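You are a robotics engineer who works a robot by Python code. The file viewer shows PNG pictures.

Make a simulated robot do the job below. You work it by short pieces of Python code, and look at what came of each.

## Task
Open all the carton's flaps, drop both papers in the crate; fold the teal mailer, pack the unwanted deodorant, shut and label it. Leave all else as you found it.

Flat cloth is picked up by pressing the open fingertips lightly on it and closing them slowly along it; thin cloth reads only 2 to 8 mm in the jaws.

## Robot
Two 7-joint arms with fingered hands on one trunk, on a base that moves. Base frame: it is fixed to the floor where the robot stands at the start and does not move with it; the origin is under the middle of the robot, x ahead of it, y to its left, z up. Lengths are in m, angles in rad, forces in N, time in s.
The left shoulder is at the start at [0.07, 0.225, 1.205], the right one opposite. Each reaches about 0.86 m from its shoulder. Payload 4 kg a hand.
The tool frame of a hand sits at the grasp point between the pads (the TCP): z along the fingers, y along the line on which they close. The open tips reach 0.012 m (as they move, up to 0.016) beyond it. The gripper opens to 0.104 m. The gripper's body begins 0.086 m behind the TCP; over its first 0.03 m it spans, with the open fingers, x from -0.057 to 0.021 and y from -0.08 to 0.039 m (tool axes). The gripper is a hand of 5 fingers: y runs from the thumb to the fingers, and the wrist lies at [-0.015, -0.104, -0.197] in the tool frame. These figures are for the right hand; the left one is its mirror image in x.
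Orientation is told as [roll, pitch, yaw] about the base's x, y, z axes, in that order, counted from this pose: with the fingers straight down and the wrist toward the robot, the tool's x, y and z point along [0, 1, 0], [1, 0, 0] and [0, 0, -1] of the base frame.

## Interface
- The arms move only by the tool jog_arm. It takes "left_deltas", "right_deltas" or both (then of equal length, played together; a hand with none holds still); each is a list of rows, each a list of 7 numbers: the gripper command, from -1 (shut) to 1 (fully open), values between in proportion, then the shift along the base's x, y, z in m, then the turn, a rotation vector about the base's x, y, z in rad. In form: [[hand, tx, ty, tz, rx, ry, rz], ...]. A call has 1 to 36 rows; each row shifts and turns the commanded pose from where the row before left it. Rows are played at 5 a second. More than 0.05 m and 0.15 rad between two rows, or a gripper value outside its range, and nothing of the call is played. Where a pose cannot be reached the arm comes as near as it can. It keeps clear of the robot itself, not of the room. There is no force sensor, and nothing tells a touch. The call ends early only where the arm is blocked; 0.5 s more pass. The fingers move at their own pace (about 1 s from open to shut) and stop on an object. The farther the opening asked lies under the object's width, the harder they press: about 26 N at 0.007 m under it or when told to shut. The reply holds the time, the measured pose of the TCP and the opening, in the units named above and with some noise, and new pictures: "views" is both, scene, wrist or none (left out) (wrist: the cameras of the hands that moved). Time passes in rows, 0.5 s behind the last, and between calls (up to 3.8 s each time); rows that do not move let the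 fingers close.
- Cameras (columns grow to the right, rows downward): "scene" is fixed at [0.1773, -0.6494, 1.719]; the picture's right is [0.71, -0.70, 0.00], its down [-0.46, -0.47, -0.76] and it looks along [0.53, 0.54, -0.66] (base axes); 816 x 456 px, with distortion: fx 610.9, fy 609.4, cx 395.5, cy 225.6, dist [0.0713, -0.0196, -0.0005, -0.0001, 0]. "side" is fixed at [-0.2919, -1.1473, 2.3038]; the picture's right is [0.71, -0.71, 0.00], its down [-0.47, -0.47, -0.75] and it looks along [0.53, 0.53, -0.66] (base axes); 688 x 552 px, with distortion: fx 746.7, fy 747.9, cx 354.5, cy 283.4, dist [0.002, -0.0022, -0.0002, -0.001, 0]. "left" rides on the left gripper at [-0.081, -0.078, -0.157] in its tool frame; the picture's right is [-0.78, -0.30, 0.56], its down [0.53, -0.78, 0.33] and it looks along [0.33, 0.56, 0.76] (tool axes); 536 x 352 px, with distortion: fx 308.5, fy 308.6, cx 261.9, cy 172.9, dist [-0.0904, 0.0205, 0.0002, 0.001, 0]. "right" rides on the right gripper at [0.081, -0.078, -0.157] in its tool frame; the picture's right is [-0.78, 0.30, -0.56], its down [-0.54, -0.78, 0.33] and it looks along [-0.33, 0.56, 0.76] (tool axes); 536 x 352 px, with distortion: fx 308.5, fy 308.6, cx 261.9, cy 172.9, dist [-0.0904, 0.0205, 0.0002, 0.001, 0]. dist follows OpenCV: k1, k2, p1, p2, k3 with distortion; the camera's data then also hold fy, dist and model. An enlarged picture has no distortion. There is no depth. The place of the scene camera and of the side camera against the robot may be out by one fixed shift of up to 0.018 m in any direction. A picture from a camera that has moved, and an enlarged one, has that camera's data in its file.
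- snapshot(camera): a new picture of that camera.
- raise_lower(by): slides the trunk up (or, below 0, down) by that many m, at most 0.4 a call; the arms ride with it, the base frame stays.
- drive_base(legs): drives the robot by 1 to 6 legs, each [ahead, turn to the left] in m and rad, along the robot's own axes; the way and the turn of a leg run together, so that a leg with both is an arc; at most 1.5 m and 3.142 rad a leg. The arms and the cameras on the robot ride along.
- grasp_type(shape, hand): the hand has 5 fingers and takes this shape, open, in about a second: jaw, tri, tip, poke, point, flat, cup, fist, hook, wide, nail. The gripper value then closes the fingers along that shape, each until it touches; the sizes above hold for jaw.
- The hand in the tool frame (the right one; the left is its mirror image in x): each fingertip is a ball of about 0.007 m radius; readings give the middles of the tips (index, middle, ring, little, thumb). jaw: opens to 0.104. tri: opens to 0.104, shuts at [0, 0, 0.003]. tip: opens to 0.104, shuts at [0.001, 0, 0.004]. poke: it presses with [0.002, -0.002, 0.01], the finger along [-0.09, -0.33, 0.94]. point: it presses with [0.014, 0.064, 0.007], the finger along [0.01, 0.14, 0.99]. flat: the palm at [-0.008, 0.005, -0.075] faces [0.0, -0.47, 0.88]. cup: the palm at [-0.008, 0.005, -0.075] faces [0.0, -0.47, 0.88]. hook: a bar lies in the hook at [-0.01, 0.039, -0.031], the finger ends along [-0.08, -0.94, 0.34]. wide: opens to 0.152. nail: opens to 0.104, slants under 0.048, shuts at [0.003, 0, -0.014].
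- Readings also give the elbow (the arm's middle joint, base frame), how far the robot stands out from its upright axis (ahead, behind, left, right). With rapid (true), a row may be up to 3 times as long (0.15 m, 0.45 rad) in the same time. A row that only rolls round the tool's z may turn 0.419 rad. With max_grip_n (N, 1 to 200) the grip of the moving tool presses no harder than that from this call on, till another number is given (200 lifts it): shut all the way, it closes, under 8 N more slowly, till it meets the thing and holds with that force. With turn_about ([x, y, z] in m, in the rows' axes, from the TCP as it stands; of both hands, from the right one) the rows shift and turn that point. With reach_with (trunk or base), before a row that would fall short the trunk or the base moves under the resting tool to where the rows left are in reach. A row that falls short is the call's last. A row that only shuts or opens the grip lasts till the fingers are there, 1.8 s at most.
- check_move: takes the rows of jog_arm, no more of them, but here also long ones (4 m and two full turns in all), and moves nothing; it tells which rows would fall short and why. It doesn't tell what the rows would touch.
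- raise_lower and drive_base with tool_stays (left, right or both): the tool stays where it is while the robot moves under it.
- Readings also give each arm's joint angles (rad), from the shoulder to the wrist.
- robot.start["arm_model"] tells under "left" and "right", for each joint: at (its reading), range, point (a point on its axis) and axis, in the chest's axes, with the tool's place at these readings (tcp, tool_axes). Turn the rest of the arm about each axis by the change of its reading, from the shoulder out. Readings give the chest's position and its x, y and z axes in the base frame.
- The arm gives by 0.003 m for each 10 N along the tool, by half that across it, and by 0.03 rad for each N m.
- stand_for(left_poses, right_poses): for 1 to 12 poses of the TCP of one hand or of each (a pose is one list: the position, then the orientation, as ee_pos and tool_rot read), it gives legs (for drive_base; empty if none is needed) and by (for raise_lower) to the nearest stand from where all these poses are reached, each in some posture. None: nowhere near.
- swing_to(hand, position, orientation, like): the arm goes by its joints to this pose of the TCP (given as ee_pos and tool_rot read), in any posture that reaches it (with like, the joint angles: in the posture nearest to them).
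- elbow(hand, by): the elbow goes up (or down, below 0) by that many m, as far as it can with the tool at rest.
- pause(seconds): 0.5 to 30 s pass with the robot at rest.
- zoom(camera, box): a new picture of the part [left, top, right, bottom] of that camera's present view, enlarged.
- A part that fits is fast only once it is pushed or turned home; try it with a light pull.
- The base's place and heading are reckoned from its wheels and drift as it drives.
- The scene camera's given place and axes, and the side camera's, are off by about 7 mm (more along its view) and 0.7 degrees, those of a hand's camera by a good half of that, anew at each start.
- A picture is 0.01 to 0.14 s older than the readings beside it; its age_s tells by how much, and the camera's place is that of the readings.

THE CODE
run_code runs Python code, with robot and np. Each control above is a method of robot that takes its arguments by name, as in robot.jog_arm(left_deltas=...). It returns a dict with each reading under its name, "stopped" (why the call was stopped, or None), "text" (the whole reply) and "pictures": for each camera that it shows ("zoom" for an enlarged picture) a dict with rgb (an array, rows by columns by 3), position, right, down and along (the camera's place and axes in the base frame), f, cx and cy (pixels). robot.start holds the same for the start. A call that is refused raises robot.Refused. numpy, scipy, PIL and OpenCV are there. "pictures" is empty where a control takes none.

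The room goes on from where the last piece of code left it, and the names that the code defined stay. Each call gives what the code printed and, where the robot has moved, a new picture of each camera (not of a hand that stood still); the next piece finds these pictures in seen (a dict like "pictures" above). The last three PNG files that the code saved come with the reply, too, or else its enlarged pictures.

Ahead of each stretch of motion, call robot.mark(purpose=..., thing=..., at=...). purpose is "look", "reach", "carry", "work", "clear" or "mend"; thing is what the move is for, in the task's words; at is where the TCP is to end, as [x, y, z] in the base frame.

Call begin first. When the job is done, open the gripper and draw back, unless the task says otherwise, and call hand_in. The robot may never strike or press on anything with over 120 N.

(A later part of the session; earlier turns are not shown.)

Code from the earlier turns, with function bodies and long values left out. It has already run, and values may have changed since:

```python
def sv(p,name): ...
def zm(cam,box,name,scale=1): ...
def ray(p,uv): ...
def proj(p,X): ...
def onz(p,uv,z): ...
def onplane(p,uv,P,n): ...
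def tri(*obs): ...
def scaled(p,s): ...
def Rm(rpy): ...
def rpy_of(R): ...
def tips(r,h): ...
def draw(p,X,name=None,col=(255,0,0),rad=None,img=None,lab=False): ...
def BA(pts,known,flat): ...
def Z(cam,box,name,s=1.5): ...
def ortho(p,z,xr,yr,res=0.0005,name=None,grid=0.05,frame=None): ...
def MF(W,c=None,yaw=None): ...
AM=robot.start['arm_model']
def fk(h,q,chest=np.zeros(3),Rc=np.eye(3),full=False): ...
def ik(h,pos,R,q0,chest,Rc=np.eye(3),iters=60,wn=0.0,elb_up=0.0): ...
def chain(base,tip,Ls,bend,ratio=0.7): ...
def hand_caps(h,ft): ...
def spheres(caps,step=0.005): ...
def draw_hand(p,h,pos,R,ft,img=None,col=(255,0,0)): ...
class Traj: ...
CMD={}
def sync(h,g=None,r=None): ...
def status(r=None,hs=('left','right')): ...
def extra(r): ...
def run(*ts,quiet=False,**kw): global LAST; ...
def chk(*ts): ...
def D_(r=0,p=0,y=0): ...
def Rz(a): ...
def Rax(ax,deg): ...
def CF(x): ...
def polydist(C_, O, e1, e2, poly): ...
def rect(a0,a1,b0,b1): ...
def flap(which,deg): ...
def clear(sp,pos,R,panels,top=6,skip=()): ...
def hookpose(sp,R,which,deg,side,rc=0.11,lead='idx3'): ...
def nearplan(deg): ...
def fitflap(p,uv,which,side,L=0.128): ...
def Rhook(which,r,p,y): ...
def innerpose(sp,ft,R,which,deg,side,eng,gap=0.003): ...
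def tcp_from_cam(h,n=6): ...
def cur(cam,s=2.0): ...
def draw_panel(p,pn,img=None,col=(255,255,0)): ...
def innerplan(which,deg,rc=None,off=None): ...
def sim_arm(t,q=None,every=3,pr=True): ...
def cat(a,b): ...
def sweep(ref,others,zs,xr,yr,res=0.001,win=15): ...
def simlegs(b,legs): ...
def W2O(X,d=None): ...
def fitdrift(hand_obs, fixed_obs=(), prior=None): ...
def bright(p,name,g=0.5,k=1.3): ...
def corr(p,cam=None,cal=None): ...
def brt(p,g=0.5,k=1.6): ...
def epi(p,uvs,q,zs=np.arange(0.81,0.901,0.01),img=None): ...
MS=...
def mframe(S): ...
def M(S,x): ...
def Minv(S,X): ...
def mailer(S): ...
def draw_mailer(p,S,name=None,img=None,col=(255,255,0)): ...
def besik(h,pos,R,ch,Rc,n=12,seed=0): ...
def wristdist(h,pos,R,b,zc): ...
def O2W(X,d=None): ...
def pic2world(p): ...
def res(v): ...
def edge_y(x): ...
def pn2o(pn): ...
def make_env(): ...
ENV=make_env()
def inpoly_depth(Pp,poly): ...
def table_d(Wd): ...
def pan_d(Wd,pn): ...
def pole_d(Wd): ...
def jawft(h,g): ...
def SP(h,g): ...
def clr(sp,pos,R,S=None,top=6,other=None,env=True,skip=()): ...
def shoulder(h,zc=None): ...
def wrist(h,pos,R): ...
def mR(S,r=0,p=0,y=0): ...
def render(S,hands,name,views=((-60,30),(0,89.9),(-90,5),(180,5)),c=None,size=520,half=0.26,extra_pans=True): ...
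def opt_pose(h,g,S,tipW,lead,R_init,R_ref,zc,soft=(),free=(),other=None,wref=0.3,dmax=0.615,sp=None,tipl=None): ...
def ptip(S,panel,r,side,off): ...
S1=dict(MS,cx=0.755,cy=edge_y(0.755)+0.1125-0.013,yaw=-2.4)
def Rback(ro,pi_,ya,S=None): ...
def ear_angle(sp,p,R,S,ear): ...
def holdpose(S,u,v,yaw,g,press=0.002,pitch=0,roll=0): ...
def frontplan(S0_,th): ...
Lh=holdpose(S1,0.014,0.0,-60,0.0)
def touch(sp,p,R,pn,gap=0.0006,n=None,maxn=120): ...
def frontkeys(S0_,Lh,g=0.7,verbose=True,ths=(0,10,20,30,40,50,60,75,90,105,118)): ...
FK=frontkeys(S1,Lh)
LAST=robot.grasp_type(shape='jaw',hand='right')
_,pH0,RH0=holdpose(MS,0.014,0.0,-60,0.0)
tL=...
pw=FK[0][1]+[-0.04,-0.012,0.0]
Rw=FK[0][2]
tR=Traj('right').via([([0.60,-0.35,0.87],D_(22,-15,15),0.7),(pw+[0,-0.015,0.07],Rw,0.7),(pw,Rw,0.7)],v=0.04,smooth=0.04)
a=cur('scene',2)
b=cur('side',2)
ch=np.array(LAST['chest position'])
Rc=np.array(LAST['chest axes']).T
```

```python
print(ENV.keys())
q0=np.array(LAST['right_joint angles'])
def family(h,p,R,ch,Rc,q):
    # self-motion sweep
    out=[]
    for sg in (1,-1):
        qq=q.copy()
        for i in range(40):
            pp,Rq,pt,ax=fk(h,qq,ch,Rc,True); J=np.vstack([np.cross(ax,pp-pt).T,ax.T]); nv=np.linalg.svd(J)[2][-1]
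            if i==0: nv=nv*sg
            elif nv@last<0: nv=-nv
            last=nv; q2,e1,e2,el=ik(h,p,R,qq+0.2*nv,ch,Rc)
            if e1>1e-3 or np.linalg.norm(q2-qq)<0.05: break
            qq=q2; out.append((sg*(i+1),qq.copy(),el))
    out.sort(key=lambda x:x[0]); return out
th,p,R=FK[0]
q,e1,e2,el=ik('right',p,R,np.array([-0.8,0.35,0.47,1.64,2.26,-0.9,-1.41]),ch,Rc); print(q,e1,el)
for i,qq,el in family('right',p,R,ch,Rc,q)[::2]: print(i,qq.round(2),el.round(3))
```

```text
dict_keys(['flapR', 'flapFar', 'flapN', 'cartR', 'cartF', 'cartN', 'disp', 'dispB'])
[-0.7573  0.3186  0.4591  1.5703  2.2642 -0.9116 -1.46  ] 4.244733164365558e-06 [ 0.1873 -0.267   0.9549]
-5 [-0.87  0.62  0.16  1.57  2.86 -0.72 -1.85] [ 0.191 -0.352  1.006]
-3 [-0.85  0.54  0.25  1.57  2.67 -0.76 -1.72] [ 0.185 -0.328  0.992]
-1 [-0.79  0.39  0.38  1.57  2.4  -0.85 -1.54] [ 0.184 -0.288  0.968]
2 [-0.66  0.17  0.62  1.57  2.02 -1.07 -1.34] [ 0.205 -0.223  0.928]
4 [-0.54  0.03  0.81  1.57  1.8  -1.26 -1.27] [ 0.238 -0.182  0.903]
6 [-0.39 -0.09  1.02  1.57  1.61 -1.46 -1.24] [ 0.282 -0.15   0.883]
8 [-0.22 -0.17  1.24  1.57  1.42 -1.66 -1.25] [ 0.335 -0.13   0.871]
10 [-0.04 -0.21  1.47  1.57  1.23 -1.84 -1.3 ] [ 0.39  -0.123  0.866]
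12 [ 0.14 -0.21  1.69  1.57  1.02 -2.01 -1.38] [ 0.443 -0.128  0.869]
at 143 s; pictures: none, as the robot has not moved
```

```python
print(pw,np.degrees(rpy_of(FK[0][2])))
def armclr(h,q,g,S=None):
    p,R,pt,ax=fk(h,q,ch,Rc,True)
    A=np.vstack([np.linspace(pt[1],pt[3],8),np.linspace(pt[3],pt[5],8)])
    return 'arm pole %.0f table %.0f'%((pole_d(A)-0.055).min()*1000,(table_d(A)-0.055).min()*1000)+' | '+clr(SP(h,g),p,R,S,3)
for pw_ in (np.array([0.534,-0.35,0.72]),np.array([0.55,-0.38,0.78])):
    qw,e1,e2,el=ik('right',pw_,FK[0][2],np.array([-0.75,0.35,0.45,1.6,2.2,-0.9,-1.4]),ch,Rc); print(qw,e1,el)
    for f in np.linspace(0,1,11):
        q=q0+f*(qw-q0); p,R,pt,ax=fk('right',q,ch,Rc,True); print(round(f,1),p.round(3),np.degrees(rpy_of(R)).round(),pt[3].round(2),armclr('right',q,0.7,MS))
```

```text
[ 0.5343 -0.3301  0.7003] [ 37.0064 -28.3087  -9.0687]
[-0.8339  0.3289  0.573   1.5564  2.3052 -1.0265 -1.4546] 3.6620699138950473e-05 [ 0.1699 -0.2707  0.973 ]
0.0 [ 0.744 -0.264  0.945] [ 0. -0. 57.] [ 0.42 -0.5   1.14] arm pole 29 table 341 | 
0.1 [ 0.748 -0.24   0.931] [ 4. -6. 59.] [ 0.43 -0.49  1.1 ] arm pole 31 table 313 | 
0.2 [ 0.75  -0.221  0.916] [  8. -13.  59.] [ 0.42 -0.48  1.07] arm pole 36 table 282 | 
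0.3 [ 0.75  -0.21   0.901] [ 12. -19.  56.] [ 0.41 -0.46  1.03] arm pole 44 table 248 | 
0.4 [ 0.746 -0.207  0.884] [ 17. -25.  51.] [ 0.39 -0.44  1.  ] arm pole 51 table 212 | 
0.5 [ 0.738 -0.213  0.863] [ 22. -30.  44.] [ 0.36 -0.42  0.98] arm pole 53 table 177 | 
0.6 [ 0.722 -0.229  0.838] [ 28. -34.  34.] [ 0.33 -0.39  0.96] arm pole 73 table 147 | 
0.7 [ 0.697 -0.252  0.809] [ 33. -35.  23.] [ 0.29 -0.37  0.95] arm pole 65 table 126 | 19.7 table th3+ | 34.8 table th2+
0.8 [ 0.659 -0.282  0.777] [ 37. -34.  12.] [ 0.25 -0.34  0.95] arm pole 69 table 112 | -11.3 table th3+ | 3.4 table th2+ | 31.1 table th1+
0.9 [ 0.605 -0.315  0.746] [ 38. -32.   1.] [ 0.21 -0.3   0.96] arm pole 114 table 100 | 6.8 table th3+ | 12.3 table th2+ | 13.3 table mid3+
1.0 [ 0.534 -0.35   0.72 ] [ 37. -28.  -9.] [ 0.17 -0.27  0.97] arm pole 189 table 108 | 
[-0.9068  0.4158  0.6609  1.6871  2.3362 -0.9818 -1.3011] 7.271268686779251e-07 [ 0.1609 -0.2977  0.9975]
0.0 [ 0.744 -0.264  0.945] [ 0. -0. 57.] [ 0.42 -0.5   1.14] arm pole 29 table 341 | 
0.1 [ 0.746 -0.238  0.934] [ 4. -6. 58.] [ 0.42 -0.49  1.1 ] arm pole 32 table 315 | 
0.2 [ 0.746 -0.219  0.923] [  9. -13.  58.] [ 0.42 -0.48  1.07] arm pole 37 table 287 | 
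0.3 [ 0.744 -0.207  0.912] [ 13. -19.  55.] [ 0.4  -0.46  1.04] arm pole 44 table 257 | 
0.4 [ 0.74  -0.206  0.9  ] [ 18. -25.  50.] [ 0.38 -0.45  1.01] arm pole 50 table 227 | 
0.5 [ 0.732 -0.214  0.885] [ 24. -30.  42.] [ 0.35 -0.43  0.99] arm pole 50 table 198 | 
0.6 [ 0.718 -0.233  0.866] [ 29. -33.  33.] [ 0.32 -0.41  0.97] arm pole 41 table 174 | 
0.7 [ 0.696 -0.261  0.844] [ 34. -34.  22.] [ 0.28 -0.38  0.96] arm pole 57 table 158 | 
0.8 [ 0.662 -0.296  0.82 ] [ 38. -33.  11.] [ 0.24 -0.36  0.97] arm pole 57 table 150 | 32.7 table th3+
0.9 [ 0.614 -0.337  0.797] [ 39. -31.   0.] [ 0.2  -0.33  0.98] arm pole 95 table 146 | 30.1 table th3+
1.0 [ 0.55 -0.38  0.78] [ 37. -28.  -9.] [ 0.16 -0.3   1.  ] arm pole 163 table 158 |
at 143 s; pictures: none, as the robot has not moved
```

```python
pw1=np.array([0.55,-0.375,0.785]); RF0=FK[0][2]
qw,e1,e2,el=ik('right',pw1,RF0,np.array([-0.75,0.35,0.45,1.6,2.2,-0.9,-1.4]),ch,Rc)
t=Traj('right')
wps=[]
for f in np.linspace(0,1,6)[1:]:
    p,R=fk('right',q0+f*(qw-q0),ch,Rc); wps.append((p,R,1-0.3*f))
t.via(wps+[(pw+[0,-0.005,0],RF0,0.7)])
print(len(t)); chk(t)
t.via([(p,R,0.7) for th,p,R in FK],v=0.02); chk(t)
```

```text
17
check(17 rows, step 1): every row is in reach
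right fingertips at the last pose, as now bent (base frame): [[0.586, -0.337, 0.728], [0.59, -0.351, 0.719], [0.591, -0.366, 0.713], [0.582, -0.389, 0.717], [0.484, -0.327, 0.671]]
check(28 rows, step 1): every row is in reach
right fingertips at the last pose, as now bent (base frame): [[0.699, -0.3, 0.804], [0.699, -0.315, 0.796], [0.696, -0.331, 0.793], [0.688, -0.353, 0.804], [0.585, -0.286, 0.782]]
at 148 s; pictures: scene, side
```

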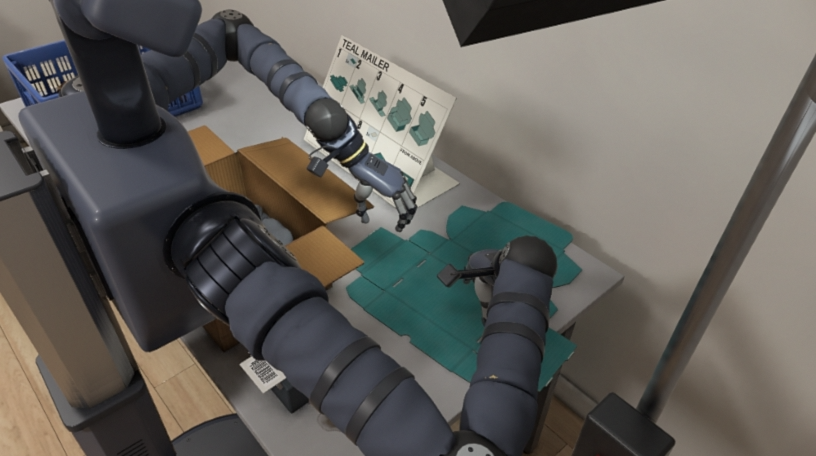

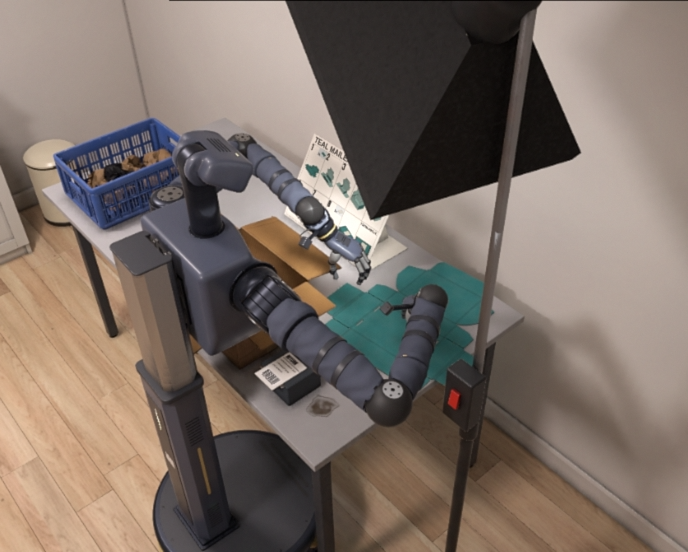

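```python
print(set(SP('right',0.7)[2]))
tR=Traj('right').via(wps+[(pw+[0,-0.008,0.005],RF0,0.7)])
print(len(tL),len(tR))
tL2=Traj('left').hold(0)
for i in range(len(tL)): pass
tL2.via([(pH0+[-0.035,0.035,0.09],RH0,0),(pH0+[0,0,0.015],RH0,0)],n=len(tR)-4,ease=(True,False)).to(pH0,v=0.006,n=4)
o=sim_arm(tR,pr=False); oL=sim_arm(tL2,pr=False)
for i in range(len(tR)+1):
    print(i,tR.p[i].round(3),o[i][0].round(2),o[i][1].round(2),armclr('right',o[i][0],tR.g[i],MS),'||',clr(SP('left',0),tL2.p[i],tL2.R[i],MS,2,other=(SP('right',tR.g[i]),tR.p[i],tR.R[i])))
chk(tL2,tR)
```

```text
{np.str_('palm'), np.str_('mid2'), np.str_('idx3'), np.str_('idx1'), np.str_('ring3'), np.str_('mid1'), np.str_('th3'), np.str_('ring2'), np.str_('th1'), np.str_('lit1'), np.str_('lit3'), np.str_('collar'), np.str_('ring1'), np.str_('mid3'), np.str_('lit2'), np.str_('wrist'), np.str_('idx2'), np.str_('cam'), np.str_('th2')}
15 17
0 [ 0.744 -0.264  0.944] [ 0.51  1.37 -0.58  2.08  1.72 -1.03 -0.55] [ 0.42 -0.5   1.14] arm pole 29 table 340 |  || 
1 [ 0.744 -0.253  0.939] [ 0.48  1.36 -0.58  2.06  1.77 -0.99 -0.59] [ 0.42 -0.5   1.13] arm pole 29 table 328 |  || 
2 [ 0.744 -0.231  0.93 ] [ 0.43  1.33 -0.58  2.03  1.87 -0.93 -0.68] [ 0.42 -0.49  1.12] arm pole 29 table 305 |  || 
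3 [ 0.743 -0.216  0.92 ] [ 0.36  1.3  -0.57  2.    2.   -0.87 -0.79] [ 0.42 -0.49  1.11] arm pole 29 table 280 |  || 
4 [ 0.741 -0.208  0.911] [ 0.25  1.3  -0.54  1.97  2.14 -0.78 -0.92] [ 0.41 -0.49  1.1 ] arm pole 30 table 254 |  || 
5 [ 0.736 -0.205  0.901] [ 0.13  1.29 -0.48  1.93  2.32 -0.74 -1.08] [ 0.4  -0.49  1.09] arm pole 31 table 227 |  || 
6 [ 0.729 -0.212  0.888] [-0.05  1.29 -0.39  1.91  2.51 -0.68 -1.25] [ 0.38 -0.49  1.09] arm pole 30 table 204 |  || 
7 [ 0.72  -0.223  0.875] [-0.25  1.27 -0.27  1.88  2.69 -0.67 -1.42] [ 0.36 -0.48  1.09] arm pole 30 table 183 |  || 
8 [ 0.705 -0.24   0.86 ] [-0.49  1.16 -0.05  1.86  2.69 -0.7  -1.45] [ 0.33 -0.47  1.07] arm pole 30 table 167 |  || 
9 [ 0.685 -0.263  0.844] [-0.67  1.09  0.09  1.84  2.77 -0.7  -1.53] [ 0.29 -0.46  1.06] arm pole 31 table 158 |  || 
10 [ 0.663 -0.286  0.828] [-0.79  0.99  0.19  1.8   2.81 -0.73 -1.58] [ 0.26 -0.44  1.05] arm pole 61 table 152 | 39.5 table th3+ || 
11 [ 0.637 -0.308  0.816] [-0.91  0.92  0.28  1.79  2.83 -0.74 -1.61] [ 0.23 -0.42  1.06] arm pole 76 table 153 | 29.2 table th3+ || 
12 [ 0.609 -0.33   0.806] [-1.    0.83  0.36  1.78  2.83 -0.75 -1.63] [ 0.2  -0.41  1.06] arm pole 102 table 156 | 30.7 table th3+ || 27.6 base mid3+ | 28.1 base idx3+
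13 [ 0.58  -0.352  0.796] [-1.07  0.75  0.42  1.76  2.83 -0.77 -1.65] [ 0.18 -0.39  1.06] arm pole 131 table 159 |  || 12.5 base mid3+ | 13.0 base idx3+
14 [ 0.556 -0.366  0.781] [-1.1   0.67  0.45  1.73  2.84 -0.77 -1.67] [ 0.16 -0.37  1.06] arm pole 162 table 153 |  || 9.7 base mid3+ | 10.2 base idx3+
15 [ 0.544 -0.36   0.754] [-1.05  0.64  0.39  1.65  2.82 -0.81 -1.72] [ 0.16 -0.36  1.05] arm pole 176 table 135 |  || 4.8 base mid3+ | 5.3 base idx3+
16 [ 0.537 -0.345  0.72 ] [-0.97  0.59  0.31  1.57  2.79 -0.83 -1.78] [ 0.17 -0.34  1.02] arm pole 189 table 109 | 35.0 table idx3+ | 37.7 table th2+ | 39.4 table th3+ || -0.3 base mid3+ | 0.2 base idx3+
17 [ 0.534 -0.338  0.705] [-0.94  0.57  0.28  1.53  2.78 -0.85 -1.8 ] [ 0.17 -0.34  1.01] arm pole 194 table 99 | 28.2 table idx3+ | 34.4 table idx2+ | 37.9 table th2+ || -2.5 base mid3+ | -2.0 base idx3+
check(17 rows, step 1): every row is in reach
left fingertips at the last pose, as now bent (base frame): [[0.88, -0.146, 0.756], [0.894, -0.136, 0.756], [0.907, -0.128, 0.76], [0.921, -0.121, 0.773], [0.846, -0.087, 0.757]]
right fingertips at the last pose, as now bent (base frame): [[0.586, -0.34, 0.733], [0.59, -0.353, 0.724], [0.591, -0.368, 0.718], [0.582, -0.392, 0.722], [0.484, -0.33, 0.676]]
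at 152 s; pictures: scene, side
```

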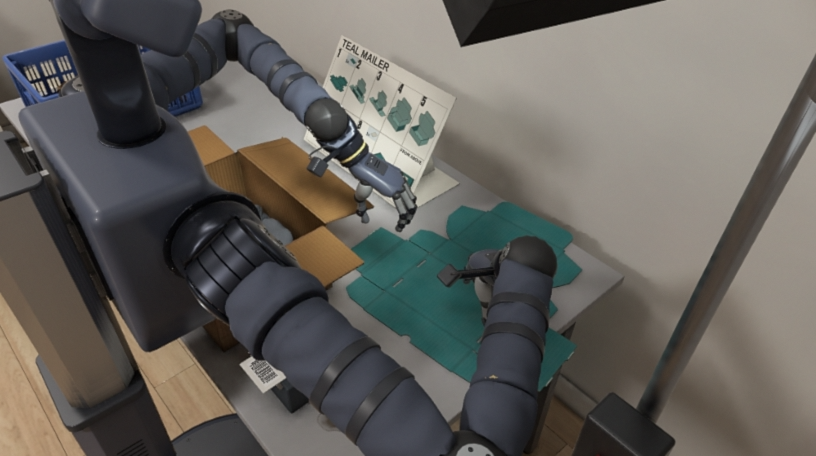

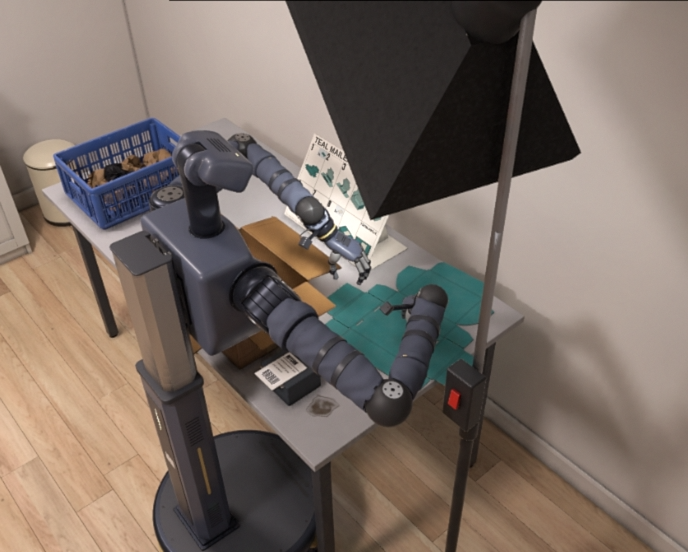

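```python
print([e.round(2) for q,e in oL[::3]])
assert min(e[2] for q,e in oL)>1.0
robot.mark(purpose='reach',thing='teal mailer',at=[float(x) for x in pH0])
run(tL2,tR)
print(LAST['left_joint angles'],LAST['right_joint angles'],LAST['chest position'])
```

```text
[array([0.74, 0.4 , 1.18]), array([0.75, 0.37, 1.16]), array([0.75, 0.34, 1.14]), array([0.75, 0.3 , 1.12]), array([0.75, 0.27, 1.09]), array([0.74, 0.26, 1.08])]
TEXT: ["left joints allow a turn about the tool's z of: [0.175, -1.396]", "right joints allow a turn about the tool's z of: [0.873, -2.094]"]
t 156.5 stopped None chest [0.3442, 0.0573, 1.1913] base [0.3462, 0.0575, -0.084]
  left jaw pos [0.8651, -0.1179, 0.7657] rpy [  0.1  -0.2 -55.3] gap 0.0524 err mm [-1.2 -1.6  5.2] deg [-0.1 -0.2 -0.2]
    q [1.234, 0.079, -1.841, 1.278, 0.897, -0.634, 0.677] elbow [0.7437, 0.2581, 1.0791]
  right jaw pos [0.5343, -0.3405, 0.7049] rpy [ 36.8 -28.4  -8.7] gap 0.0906 err mm [-0.  -2.4 -0.4] deg [-0.2 -0.   0.3]
    q [-0.792, 0.278, 0.585, 1.531, 2.238, -1.059, -1.459] elbow [0.1753, -0.2554, 0.9585]
[1.234, 0.079, -1.841, 1.278, 0.897, -0.634, 0.677] [-0.792, 0.278, 0.585, 1.531, 2.238, -1.059, -1.459] [0.3442, 0.0573, 1.1913]
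at 157 s; pictures: scene, right, left, side
```

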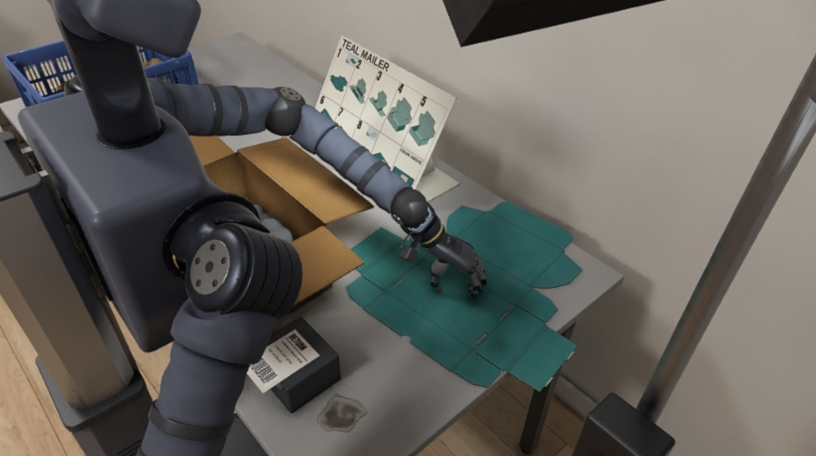

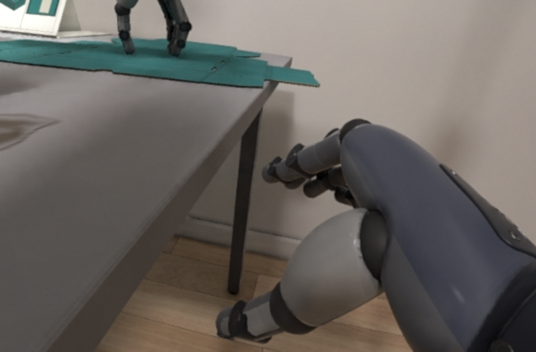

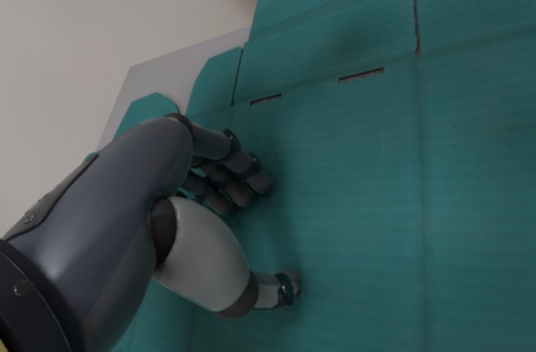

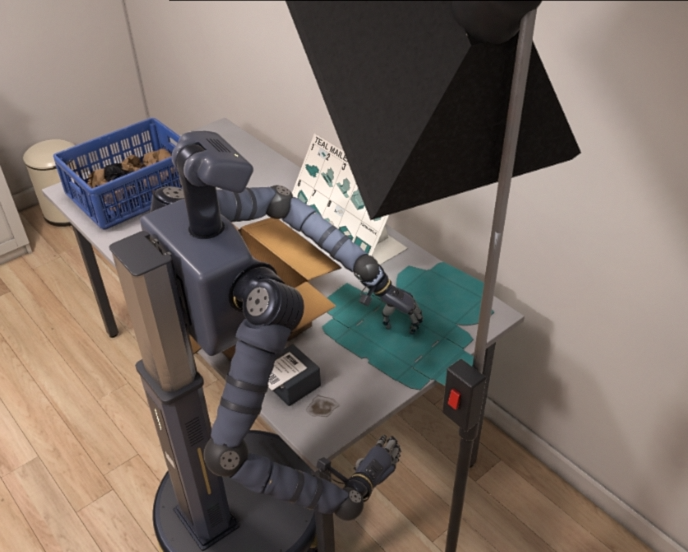

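```python
for i in range(3):
    r=robot.snapshot(camera='left'); print({k:v for k,v in r.items() if k.startswith('left_') and k not in('left_joint angles',)})
print(r['text'][:1500])
```

```text
{}
{}
{}
taken
at 162 s; pictures: none, as the robot has not moved
```

```python
def campose(h,n=4):
    ps=[];Rs=[]
    sg=-1 if h=='left' else 1
    A=np.array([[-0.78,0.30*sg,-0.56*sg],[-0.535*sg,-0.78,0.33],[-0.33*sg,0.56,0.76]])
    for i in range(n):
        p=robot.snapshot(camera=h)['pictures'][h]; ps.append(np.array(p['position'])); Rs.append(np.array([p['right'],p['down'],p['along']]))
    return np.array(ps),Rs
ps,Rs=campose('left'); R=Rm(LAST['left_tool_rot'])
print(ps-R@np.array([-0.081,-0.078,-0.157]))
print(tips(LAST,'left'))
```

```text
[[ 0.865  -0.1179  0.7664]
 [ 0.8651 -0.1179  0.7664]
 [ 0.8652 -0.118   0.7662]
 [ 0.8651 -0.118   0.7665]]
[[ 0.8787 -0.1481  0.7623]
 [ 0.8922 -0.1385  0.7616]
 [ 0.9066 -0.1305  0.7656]
 [ 0.92   -0.1232  0.7786]
 [ 0.8457 -0.0895  0.7627]]
at 166 s; pictures: none, as the robot has not moved
```

```python
r_=Z('right',[0,10,340,130],None,1.6); l_=cur('left',2.2)
draw_mailer(r_,MS,'a.png'); draw_mailer(l_,MS,'b.png'); sv(r_,'c.png')
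print(r_['position'],r_['rgb'].shape)
```

```text
[ 0.3819 -0.346   0.8225] (562, 858, 3)
at 171 s; pictures: a.png, b.png, c.png
```

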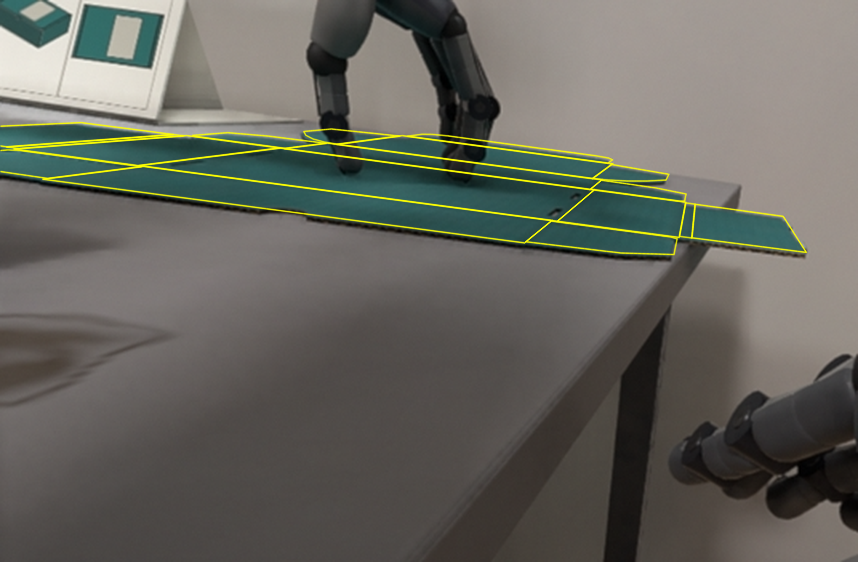

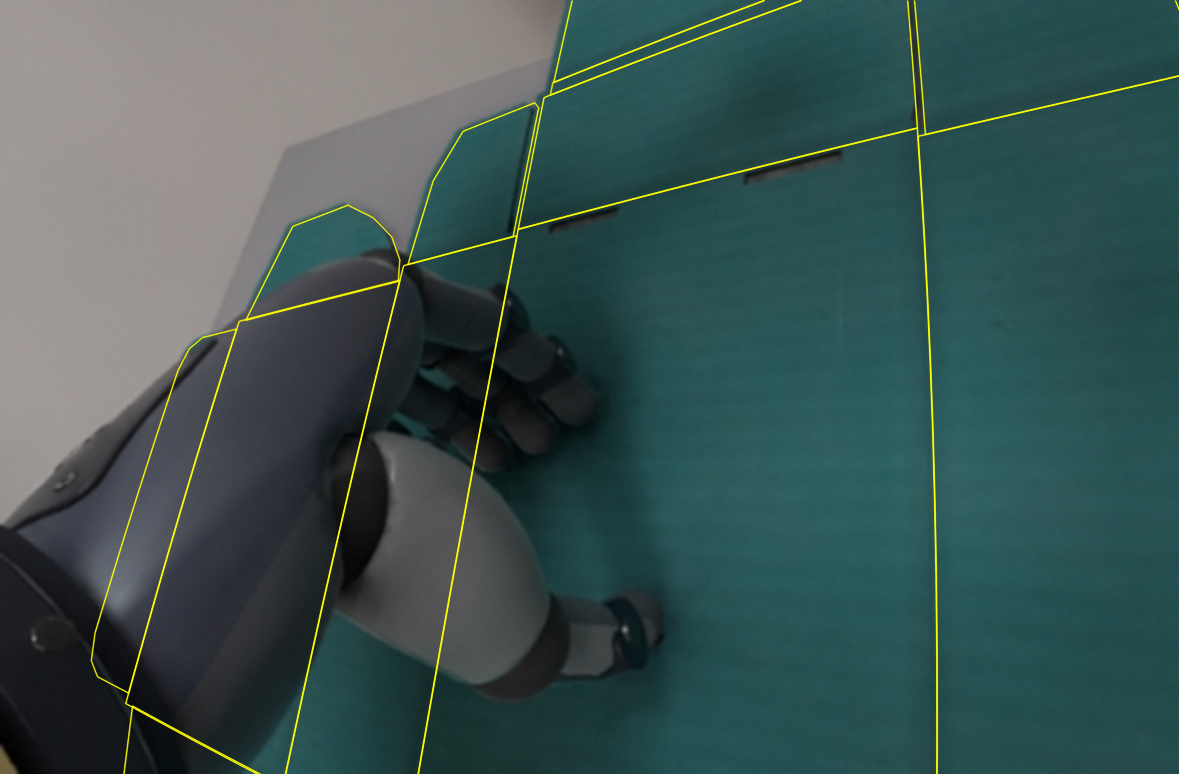

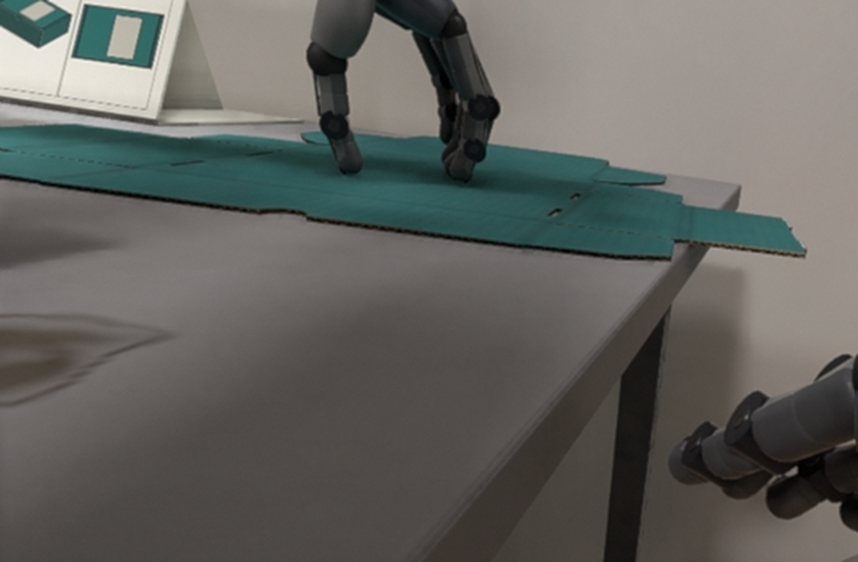

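```python
def hp(S,u,v,yaw,z): 
    p=M(S,[u,v,0]); p[2]=z; return p,mR(dict(S,roll=0,pitch=0),0,0,yaw)
Sm=dict(MS,cx=0.828,cy=-0.178,yaw=1.6)
t=Traj('left').via([hp(Sm,0.014,0,-60,0.7632)+(0,),hp(S1,0.014,0,-60,0.7632)+(0,)],v=0.018,smooth=0.02)
print(len(t)); o=sim_arm(t,every=3); chk(t)
print(clr(SP('left',0),t.p[-1],t.R[-1],S1,6))
robot.mark(purpose='work',thing='teal mailer (slide the blank to the table edge)',at=[float(x) for x in t.p[-1]])
assert min(e[2] for q,e in o)>1.0
run(t)
r_=cur('right',2.2); l_=cur('left',2.2)
draw_mailer(r_,S1,'a.png'); draw_mailer(l_,S1,'b.png'); draw_mailer(Z('scene',[280,200,600,456],None,1.4),S1,'c.png')
```

```text
10
left 0 [ 0.866 -0.116  0.76 ] [ 1.23  0.07 -1.84  1.26  0.91 -0.63  0.67] 0.0 [0.742 0.255 1.076]
left 3 [ 0.851 -0.155  0.762] [ 1.22 -0.03 -1.84  1.19  0.93 -0.64  0.65] 0.0 [0.737 0.221 1.074]
left 6 [ 0.82  -0.188  0.763] [ 1.21 -0.11 -1.85  1.18  0.9  -0.67  0.68] 0.0 [0.73  0.196 1.07 ]
left 9 [ 0.776 -0.209  0.763] [ 1.18 -0.15 -1.86  1.24  0.81 -0.72  0.76] 0.0 [0.724 0.183 1.064]
left 10 [ 0.769 -0.212  0.763] [ 1.18 -0.16 -1.86  1.25  0.8  -0.72  0.77] 0.0 [0.722 0.181 1.064]
check(10 rows, step 1): every row is in reach
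left fingertips at the last pose, as now bent (base frame): [[0.778, -0.243, 0.759], [0.793, -0.235, 0.759], [0.808, -0.228, 0.763], [0.822, -0.223, 0.776], [0.753, -0.18, 0.76]]
0.2 base mid3+ | 0.7 base idx3+ | 1.2 base th3+ | 2.2 table mid3+ | 2.7 table idx3+ | 3.2 table th3+
TEXT: ["left joints allow a turn about the tool's z of: [1.047, -0.698]"]
t 177.3 stopped None chest [0.3454, 0.0579, 1.1918] base [0.3462, 0.0575, -0.084]
  left jaw pos [0.7685, -0.2121, 0.7654] rpy [  0.2  -0.1 -62.3] gap 0.0502 err mm [-0.5 -0.4  2.2] deg [ 0.1 -0.2  0.1]
    q [1.0, -0.126, -1.62, 1.258, 0.672, -0.862, 0.586] elbow [0.7026, 0.1914, 1.0134]
at 179 s; pictures: scene, left, side, a.png, b.png, c.png
```

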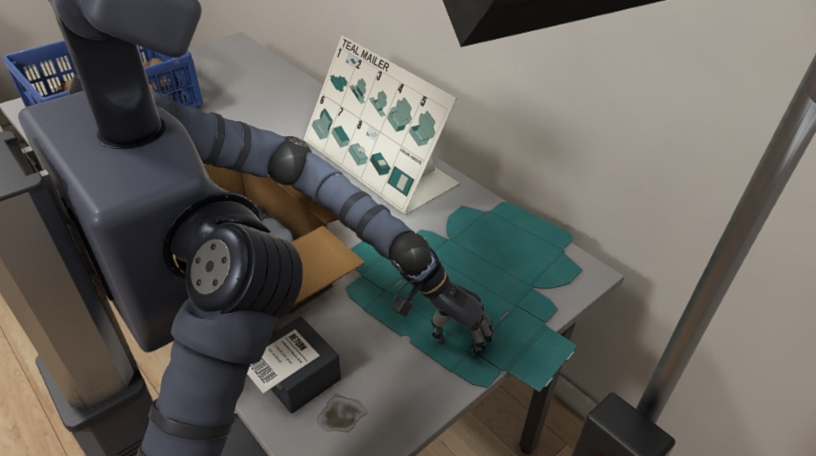

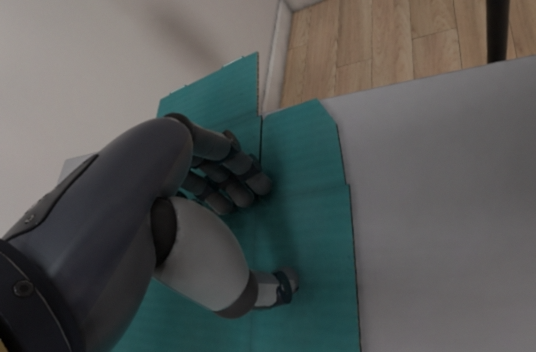

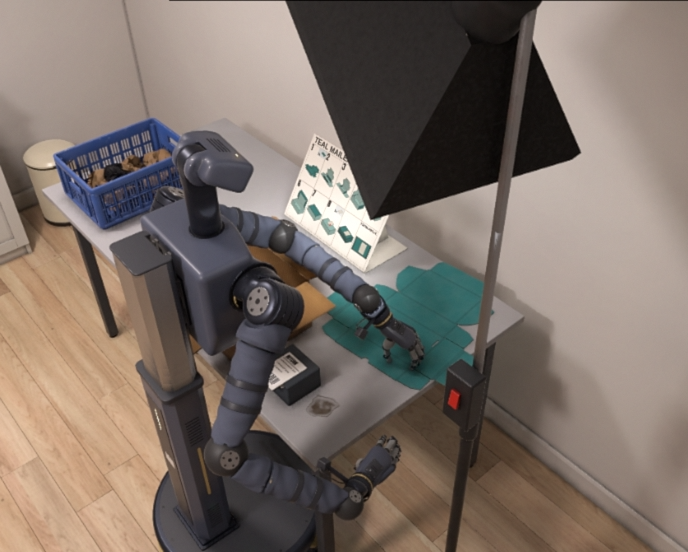

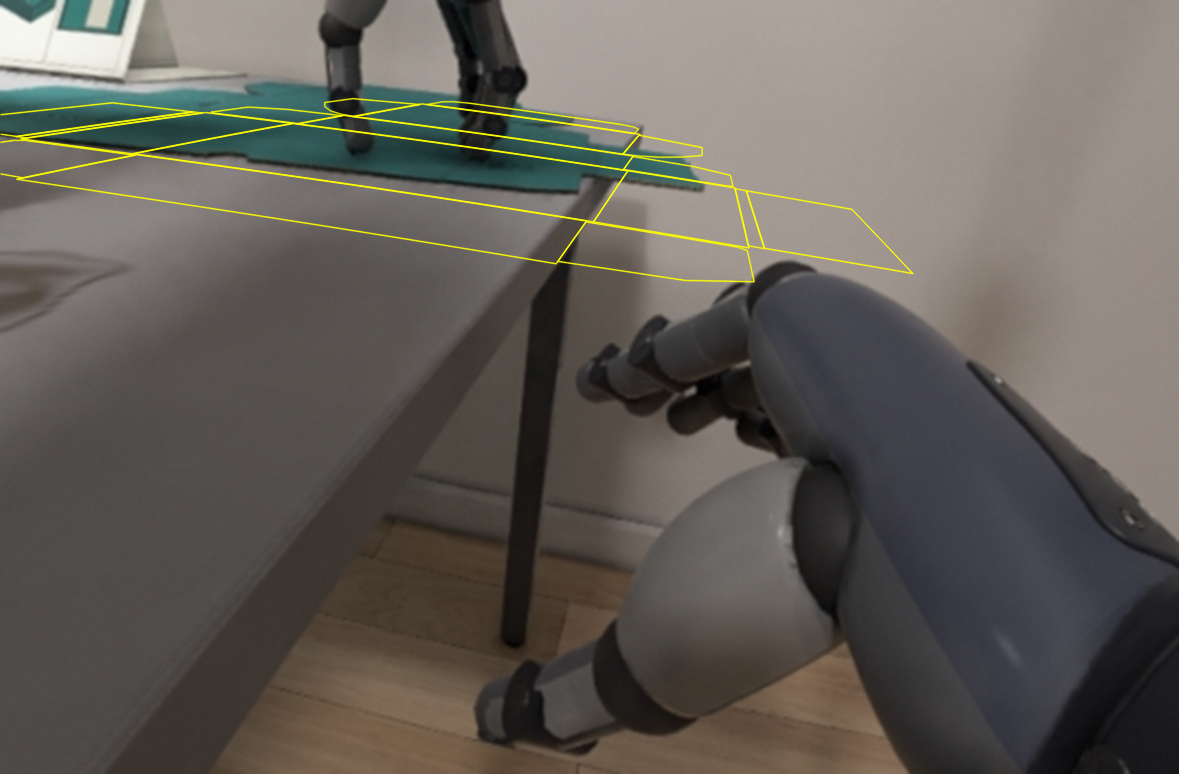

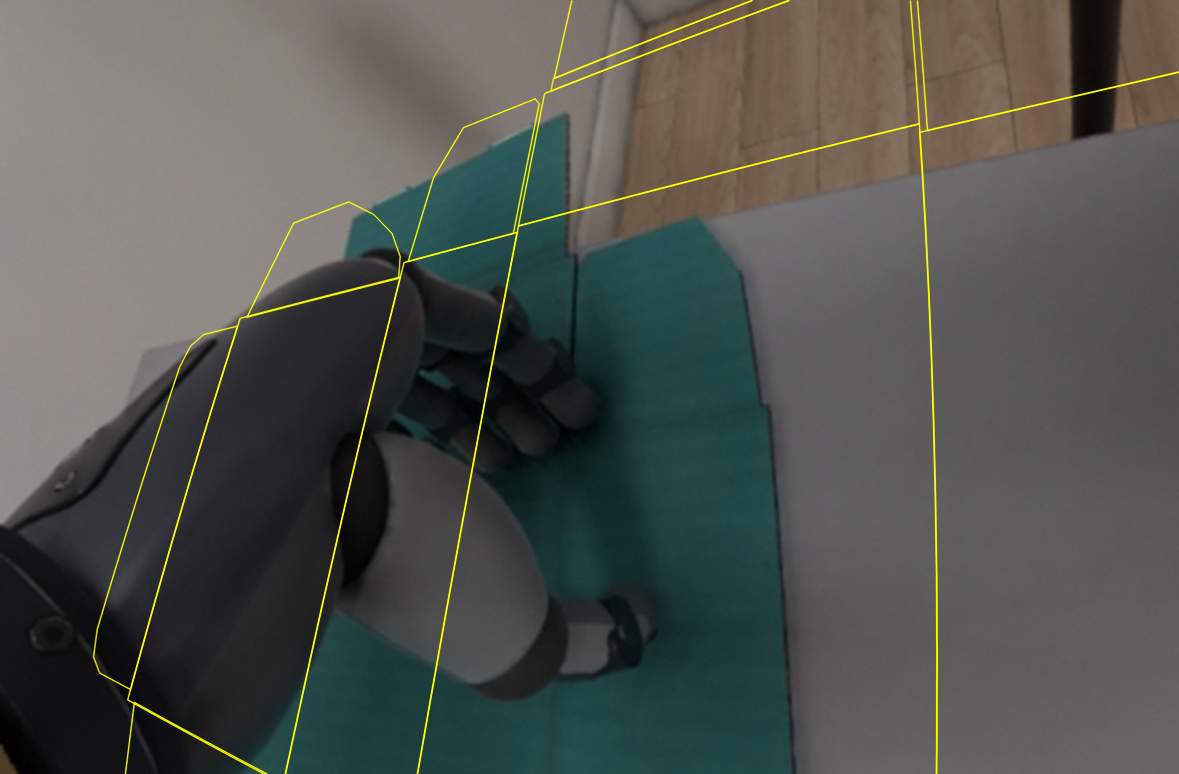

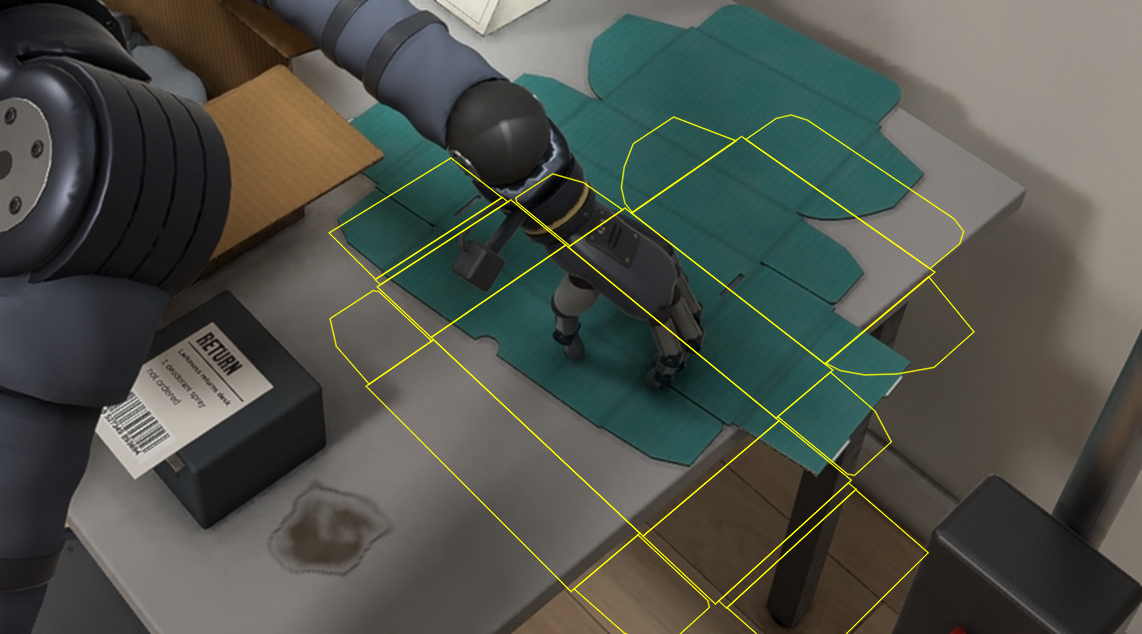

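```python
bright(Z('right',[135,20,255,90],None,1.8),'a.png',0.7,1.2)
bright(Z('left',[200,150,330,320],None,1.4),'b.png',0.7,1.4)
bright(Z('right',[205,130,345,345],None,1.4),'c.png',0.8,1.2)
print(LAST['text'])
```

```text
time_s: 177.3
left_ee_pos: [0.7685, -0.2121, 0.7654]
left_tool_rot: [0.004, -0.001, -1.087]
left_finger_gap: 0.0502
left_shape: jaw
left_fingertips: [[-0.0052, 0.0323, 0.0038], [0.0107, 0.0318, 0.0041], [0.027, 0.034, 0.0003], [0.0422, 0.0356, -0.0127], [0.0014, -0.0322, 0.0036]]
left_joint angles: [1.0, -0.126, -1.62, 1.258, 0.672, -0.862, 0.586]
left_elbow: [0.7026, 0.1914, 1.0134]
right_ee_pos: [0.5346, -0.3405, 0.7052]
right_tool_rot: [0.642, -0.493, -0.151]
right_finger_gap: 0.0906
right_shape: jaw
right_fingertips: [[0.0059, 0.0469, 0.0065], [-0.011, 0.0507, 0.0038], [-0.0269, 0.0518, 0.0009], [-0.0418, 0.0513, -0.016], [0.0004, -0.0518, 0.0031]]
right_joint angles: [-0.794, 0.278, 0.585, 1.532, 2.238, -1.058, -1.457]
right_elbow: [0.179, -0.257, 0.9603]
left joints allow a turn about the tool's z of: [1.047, -0.698]
trunk travel left (down, up): [-0.686, 0.254]
robot x, y, heading: [0.3462, 0.0575, -0.084]
stands out: [0.515, 0.27, 0.308, 0.557]
chest position: [0.3454, 0.0579, 1.1918]
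chest axes: [[0.9965, -0.0841, 0.0001], [0.0841, 0.9965, -0.0002], [-0.0001, 0.0002, 1.0]]
at 185 s; pictures: a.png, b.png, c.png
```

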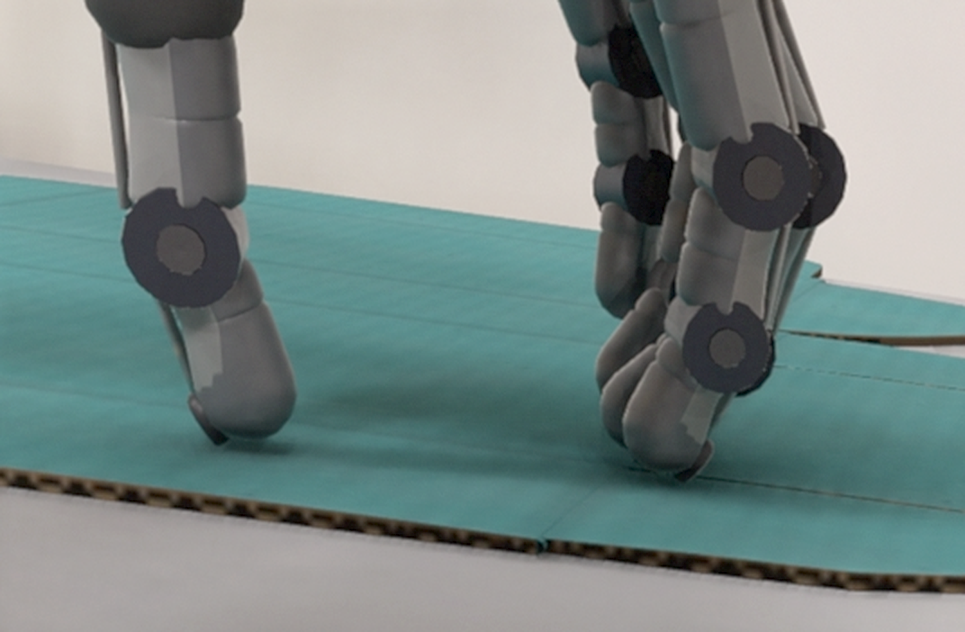

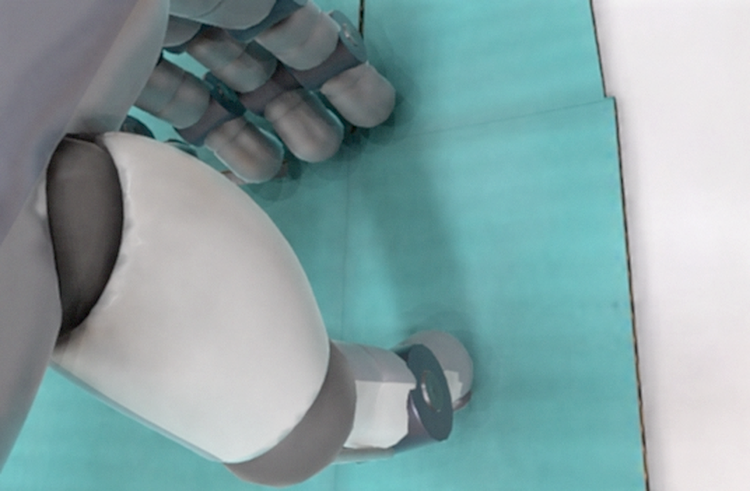

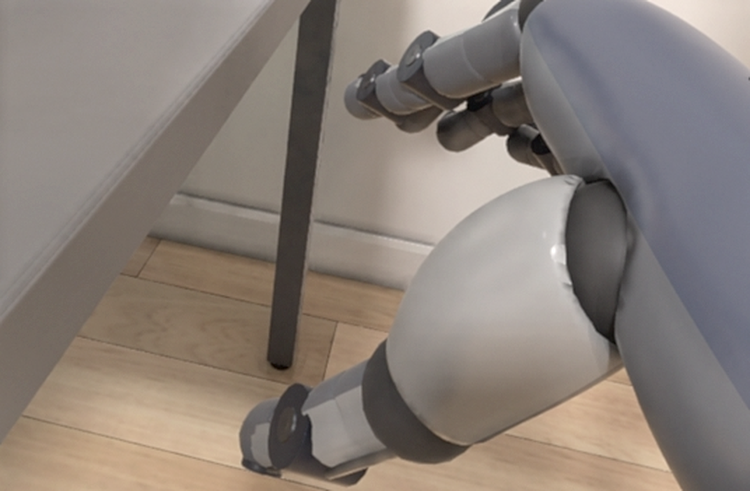

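```python
pA,RA=hp(MS,0.018,0,-64,0.775)
robot.mark(purpose='mend',thing='teal mailer (press it with the pads instead of the nails)',at=[float(x) for x in pA])
t=Traj('left').via([(CMD['left'][0]+[0.008,0.008,0.016],None,0.15),(pA+[-0.02,-0.02,0.008],None,0.8),(pA,RA,1)],v=0.035,smooth=0.015)
print(len(t)); run(t)
LAST=robot.grasp_type(shape='wide',hand='left'); print(LAST['left_fingertips'],LAST['left_finger_gap'],LAST['left_elbow'],LAST['left_ee_pos'])
bright(Z('right',[110,10,260,100],None,1.8),'a.png',0.7,1.2)
```

```text
6
TEXT: ["left joints allow a turn about the tool's z of: [1.047, -1.396]"]
t 186.9 stopped None chest [0.3461, 0.0573, 1.1917] base [0.3462, 0.0575, -0.084]
  left jaw pos [0.8702, -0.1145, 0.7773] rpy [  0.   -0.1 -59.1] gap 0.0979 err mm [-0.1  1.4  2.3] deg [-0.1 -0.1  0.1]
    q [1.087, 0.115, -1.566, 1.279, 0.899, -0.77, 0.365] elbow [0.726, 0.2678, 1.0357]
[[-0.0055, 0.0824, -0.0128], [0.0108, 0.0812, -0.0111], [0.0272, 0.0795, -0.0145], [0.0454, 0.0753, -0.0343], [-0.0011, -0.0822, -0.0133]] 0.1498 [0.726, 0.2678, 1.0357] [0.87, -0.1146, 0.7774]
at 188 s; pictures: scene, left, side, a.png
```

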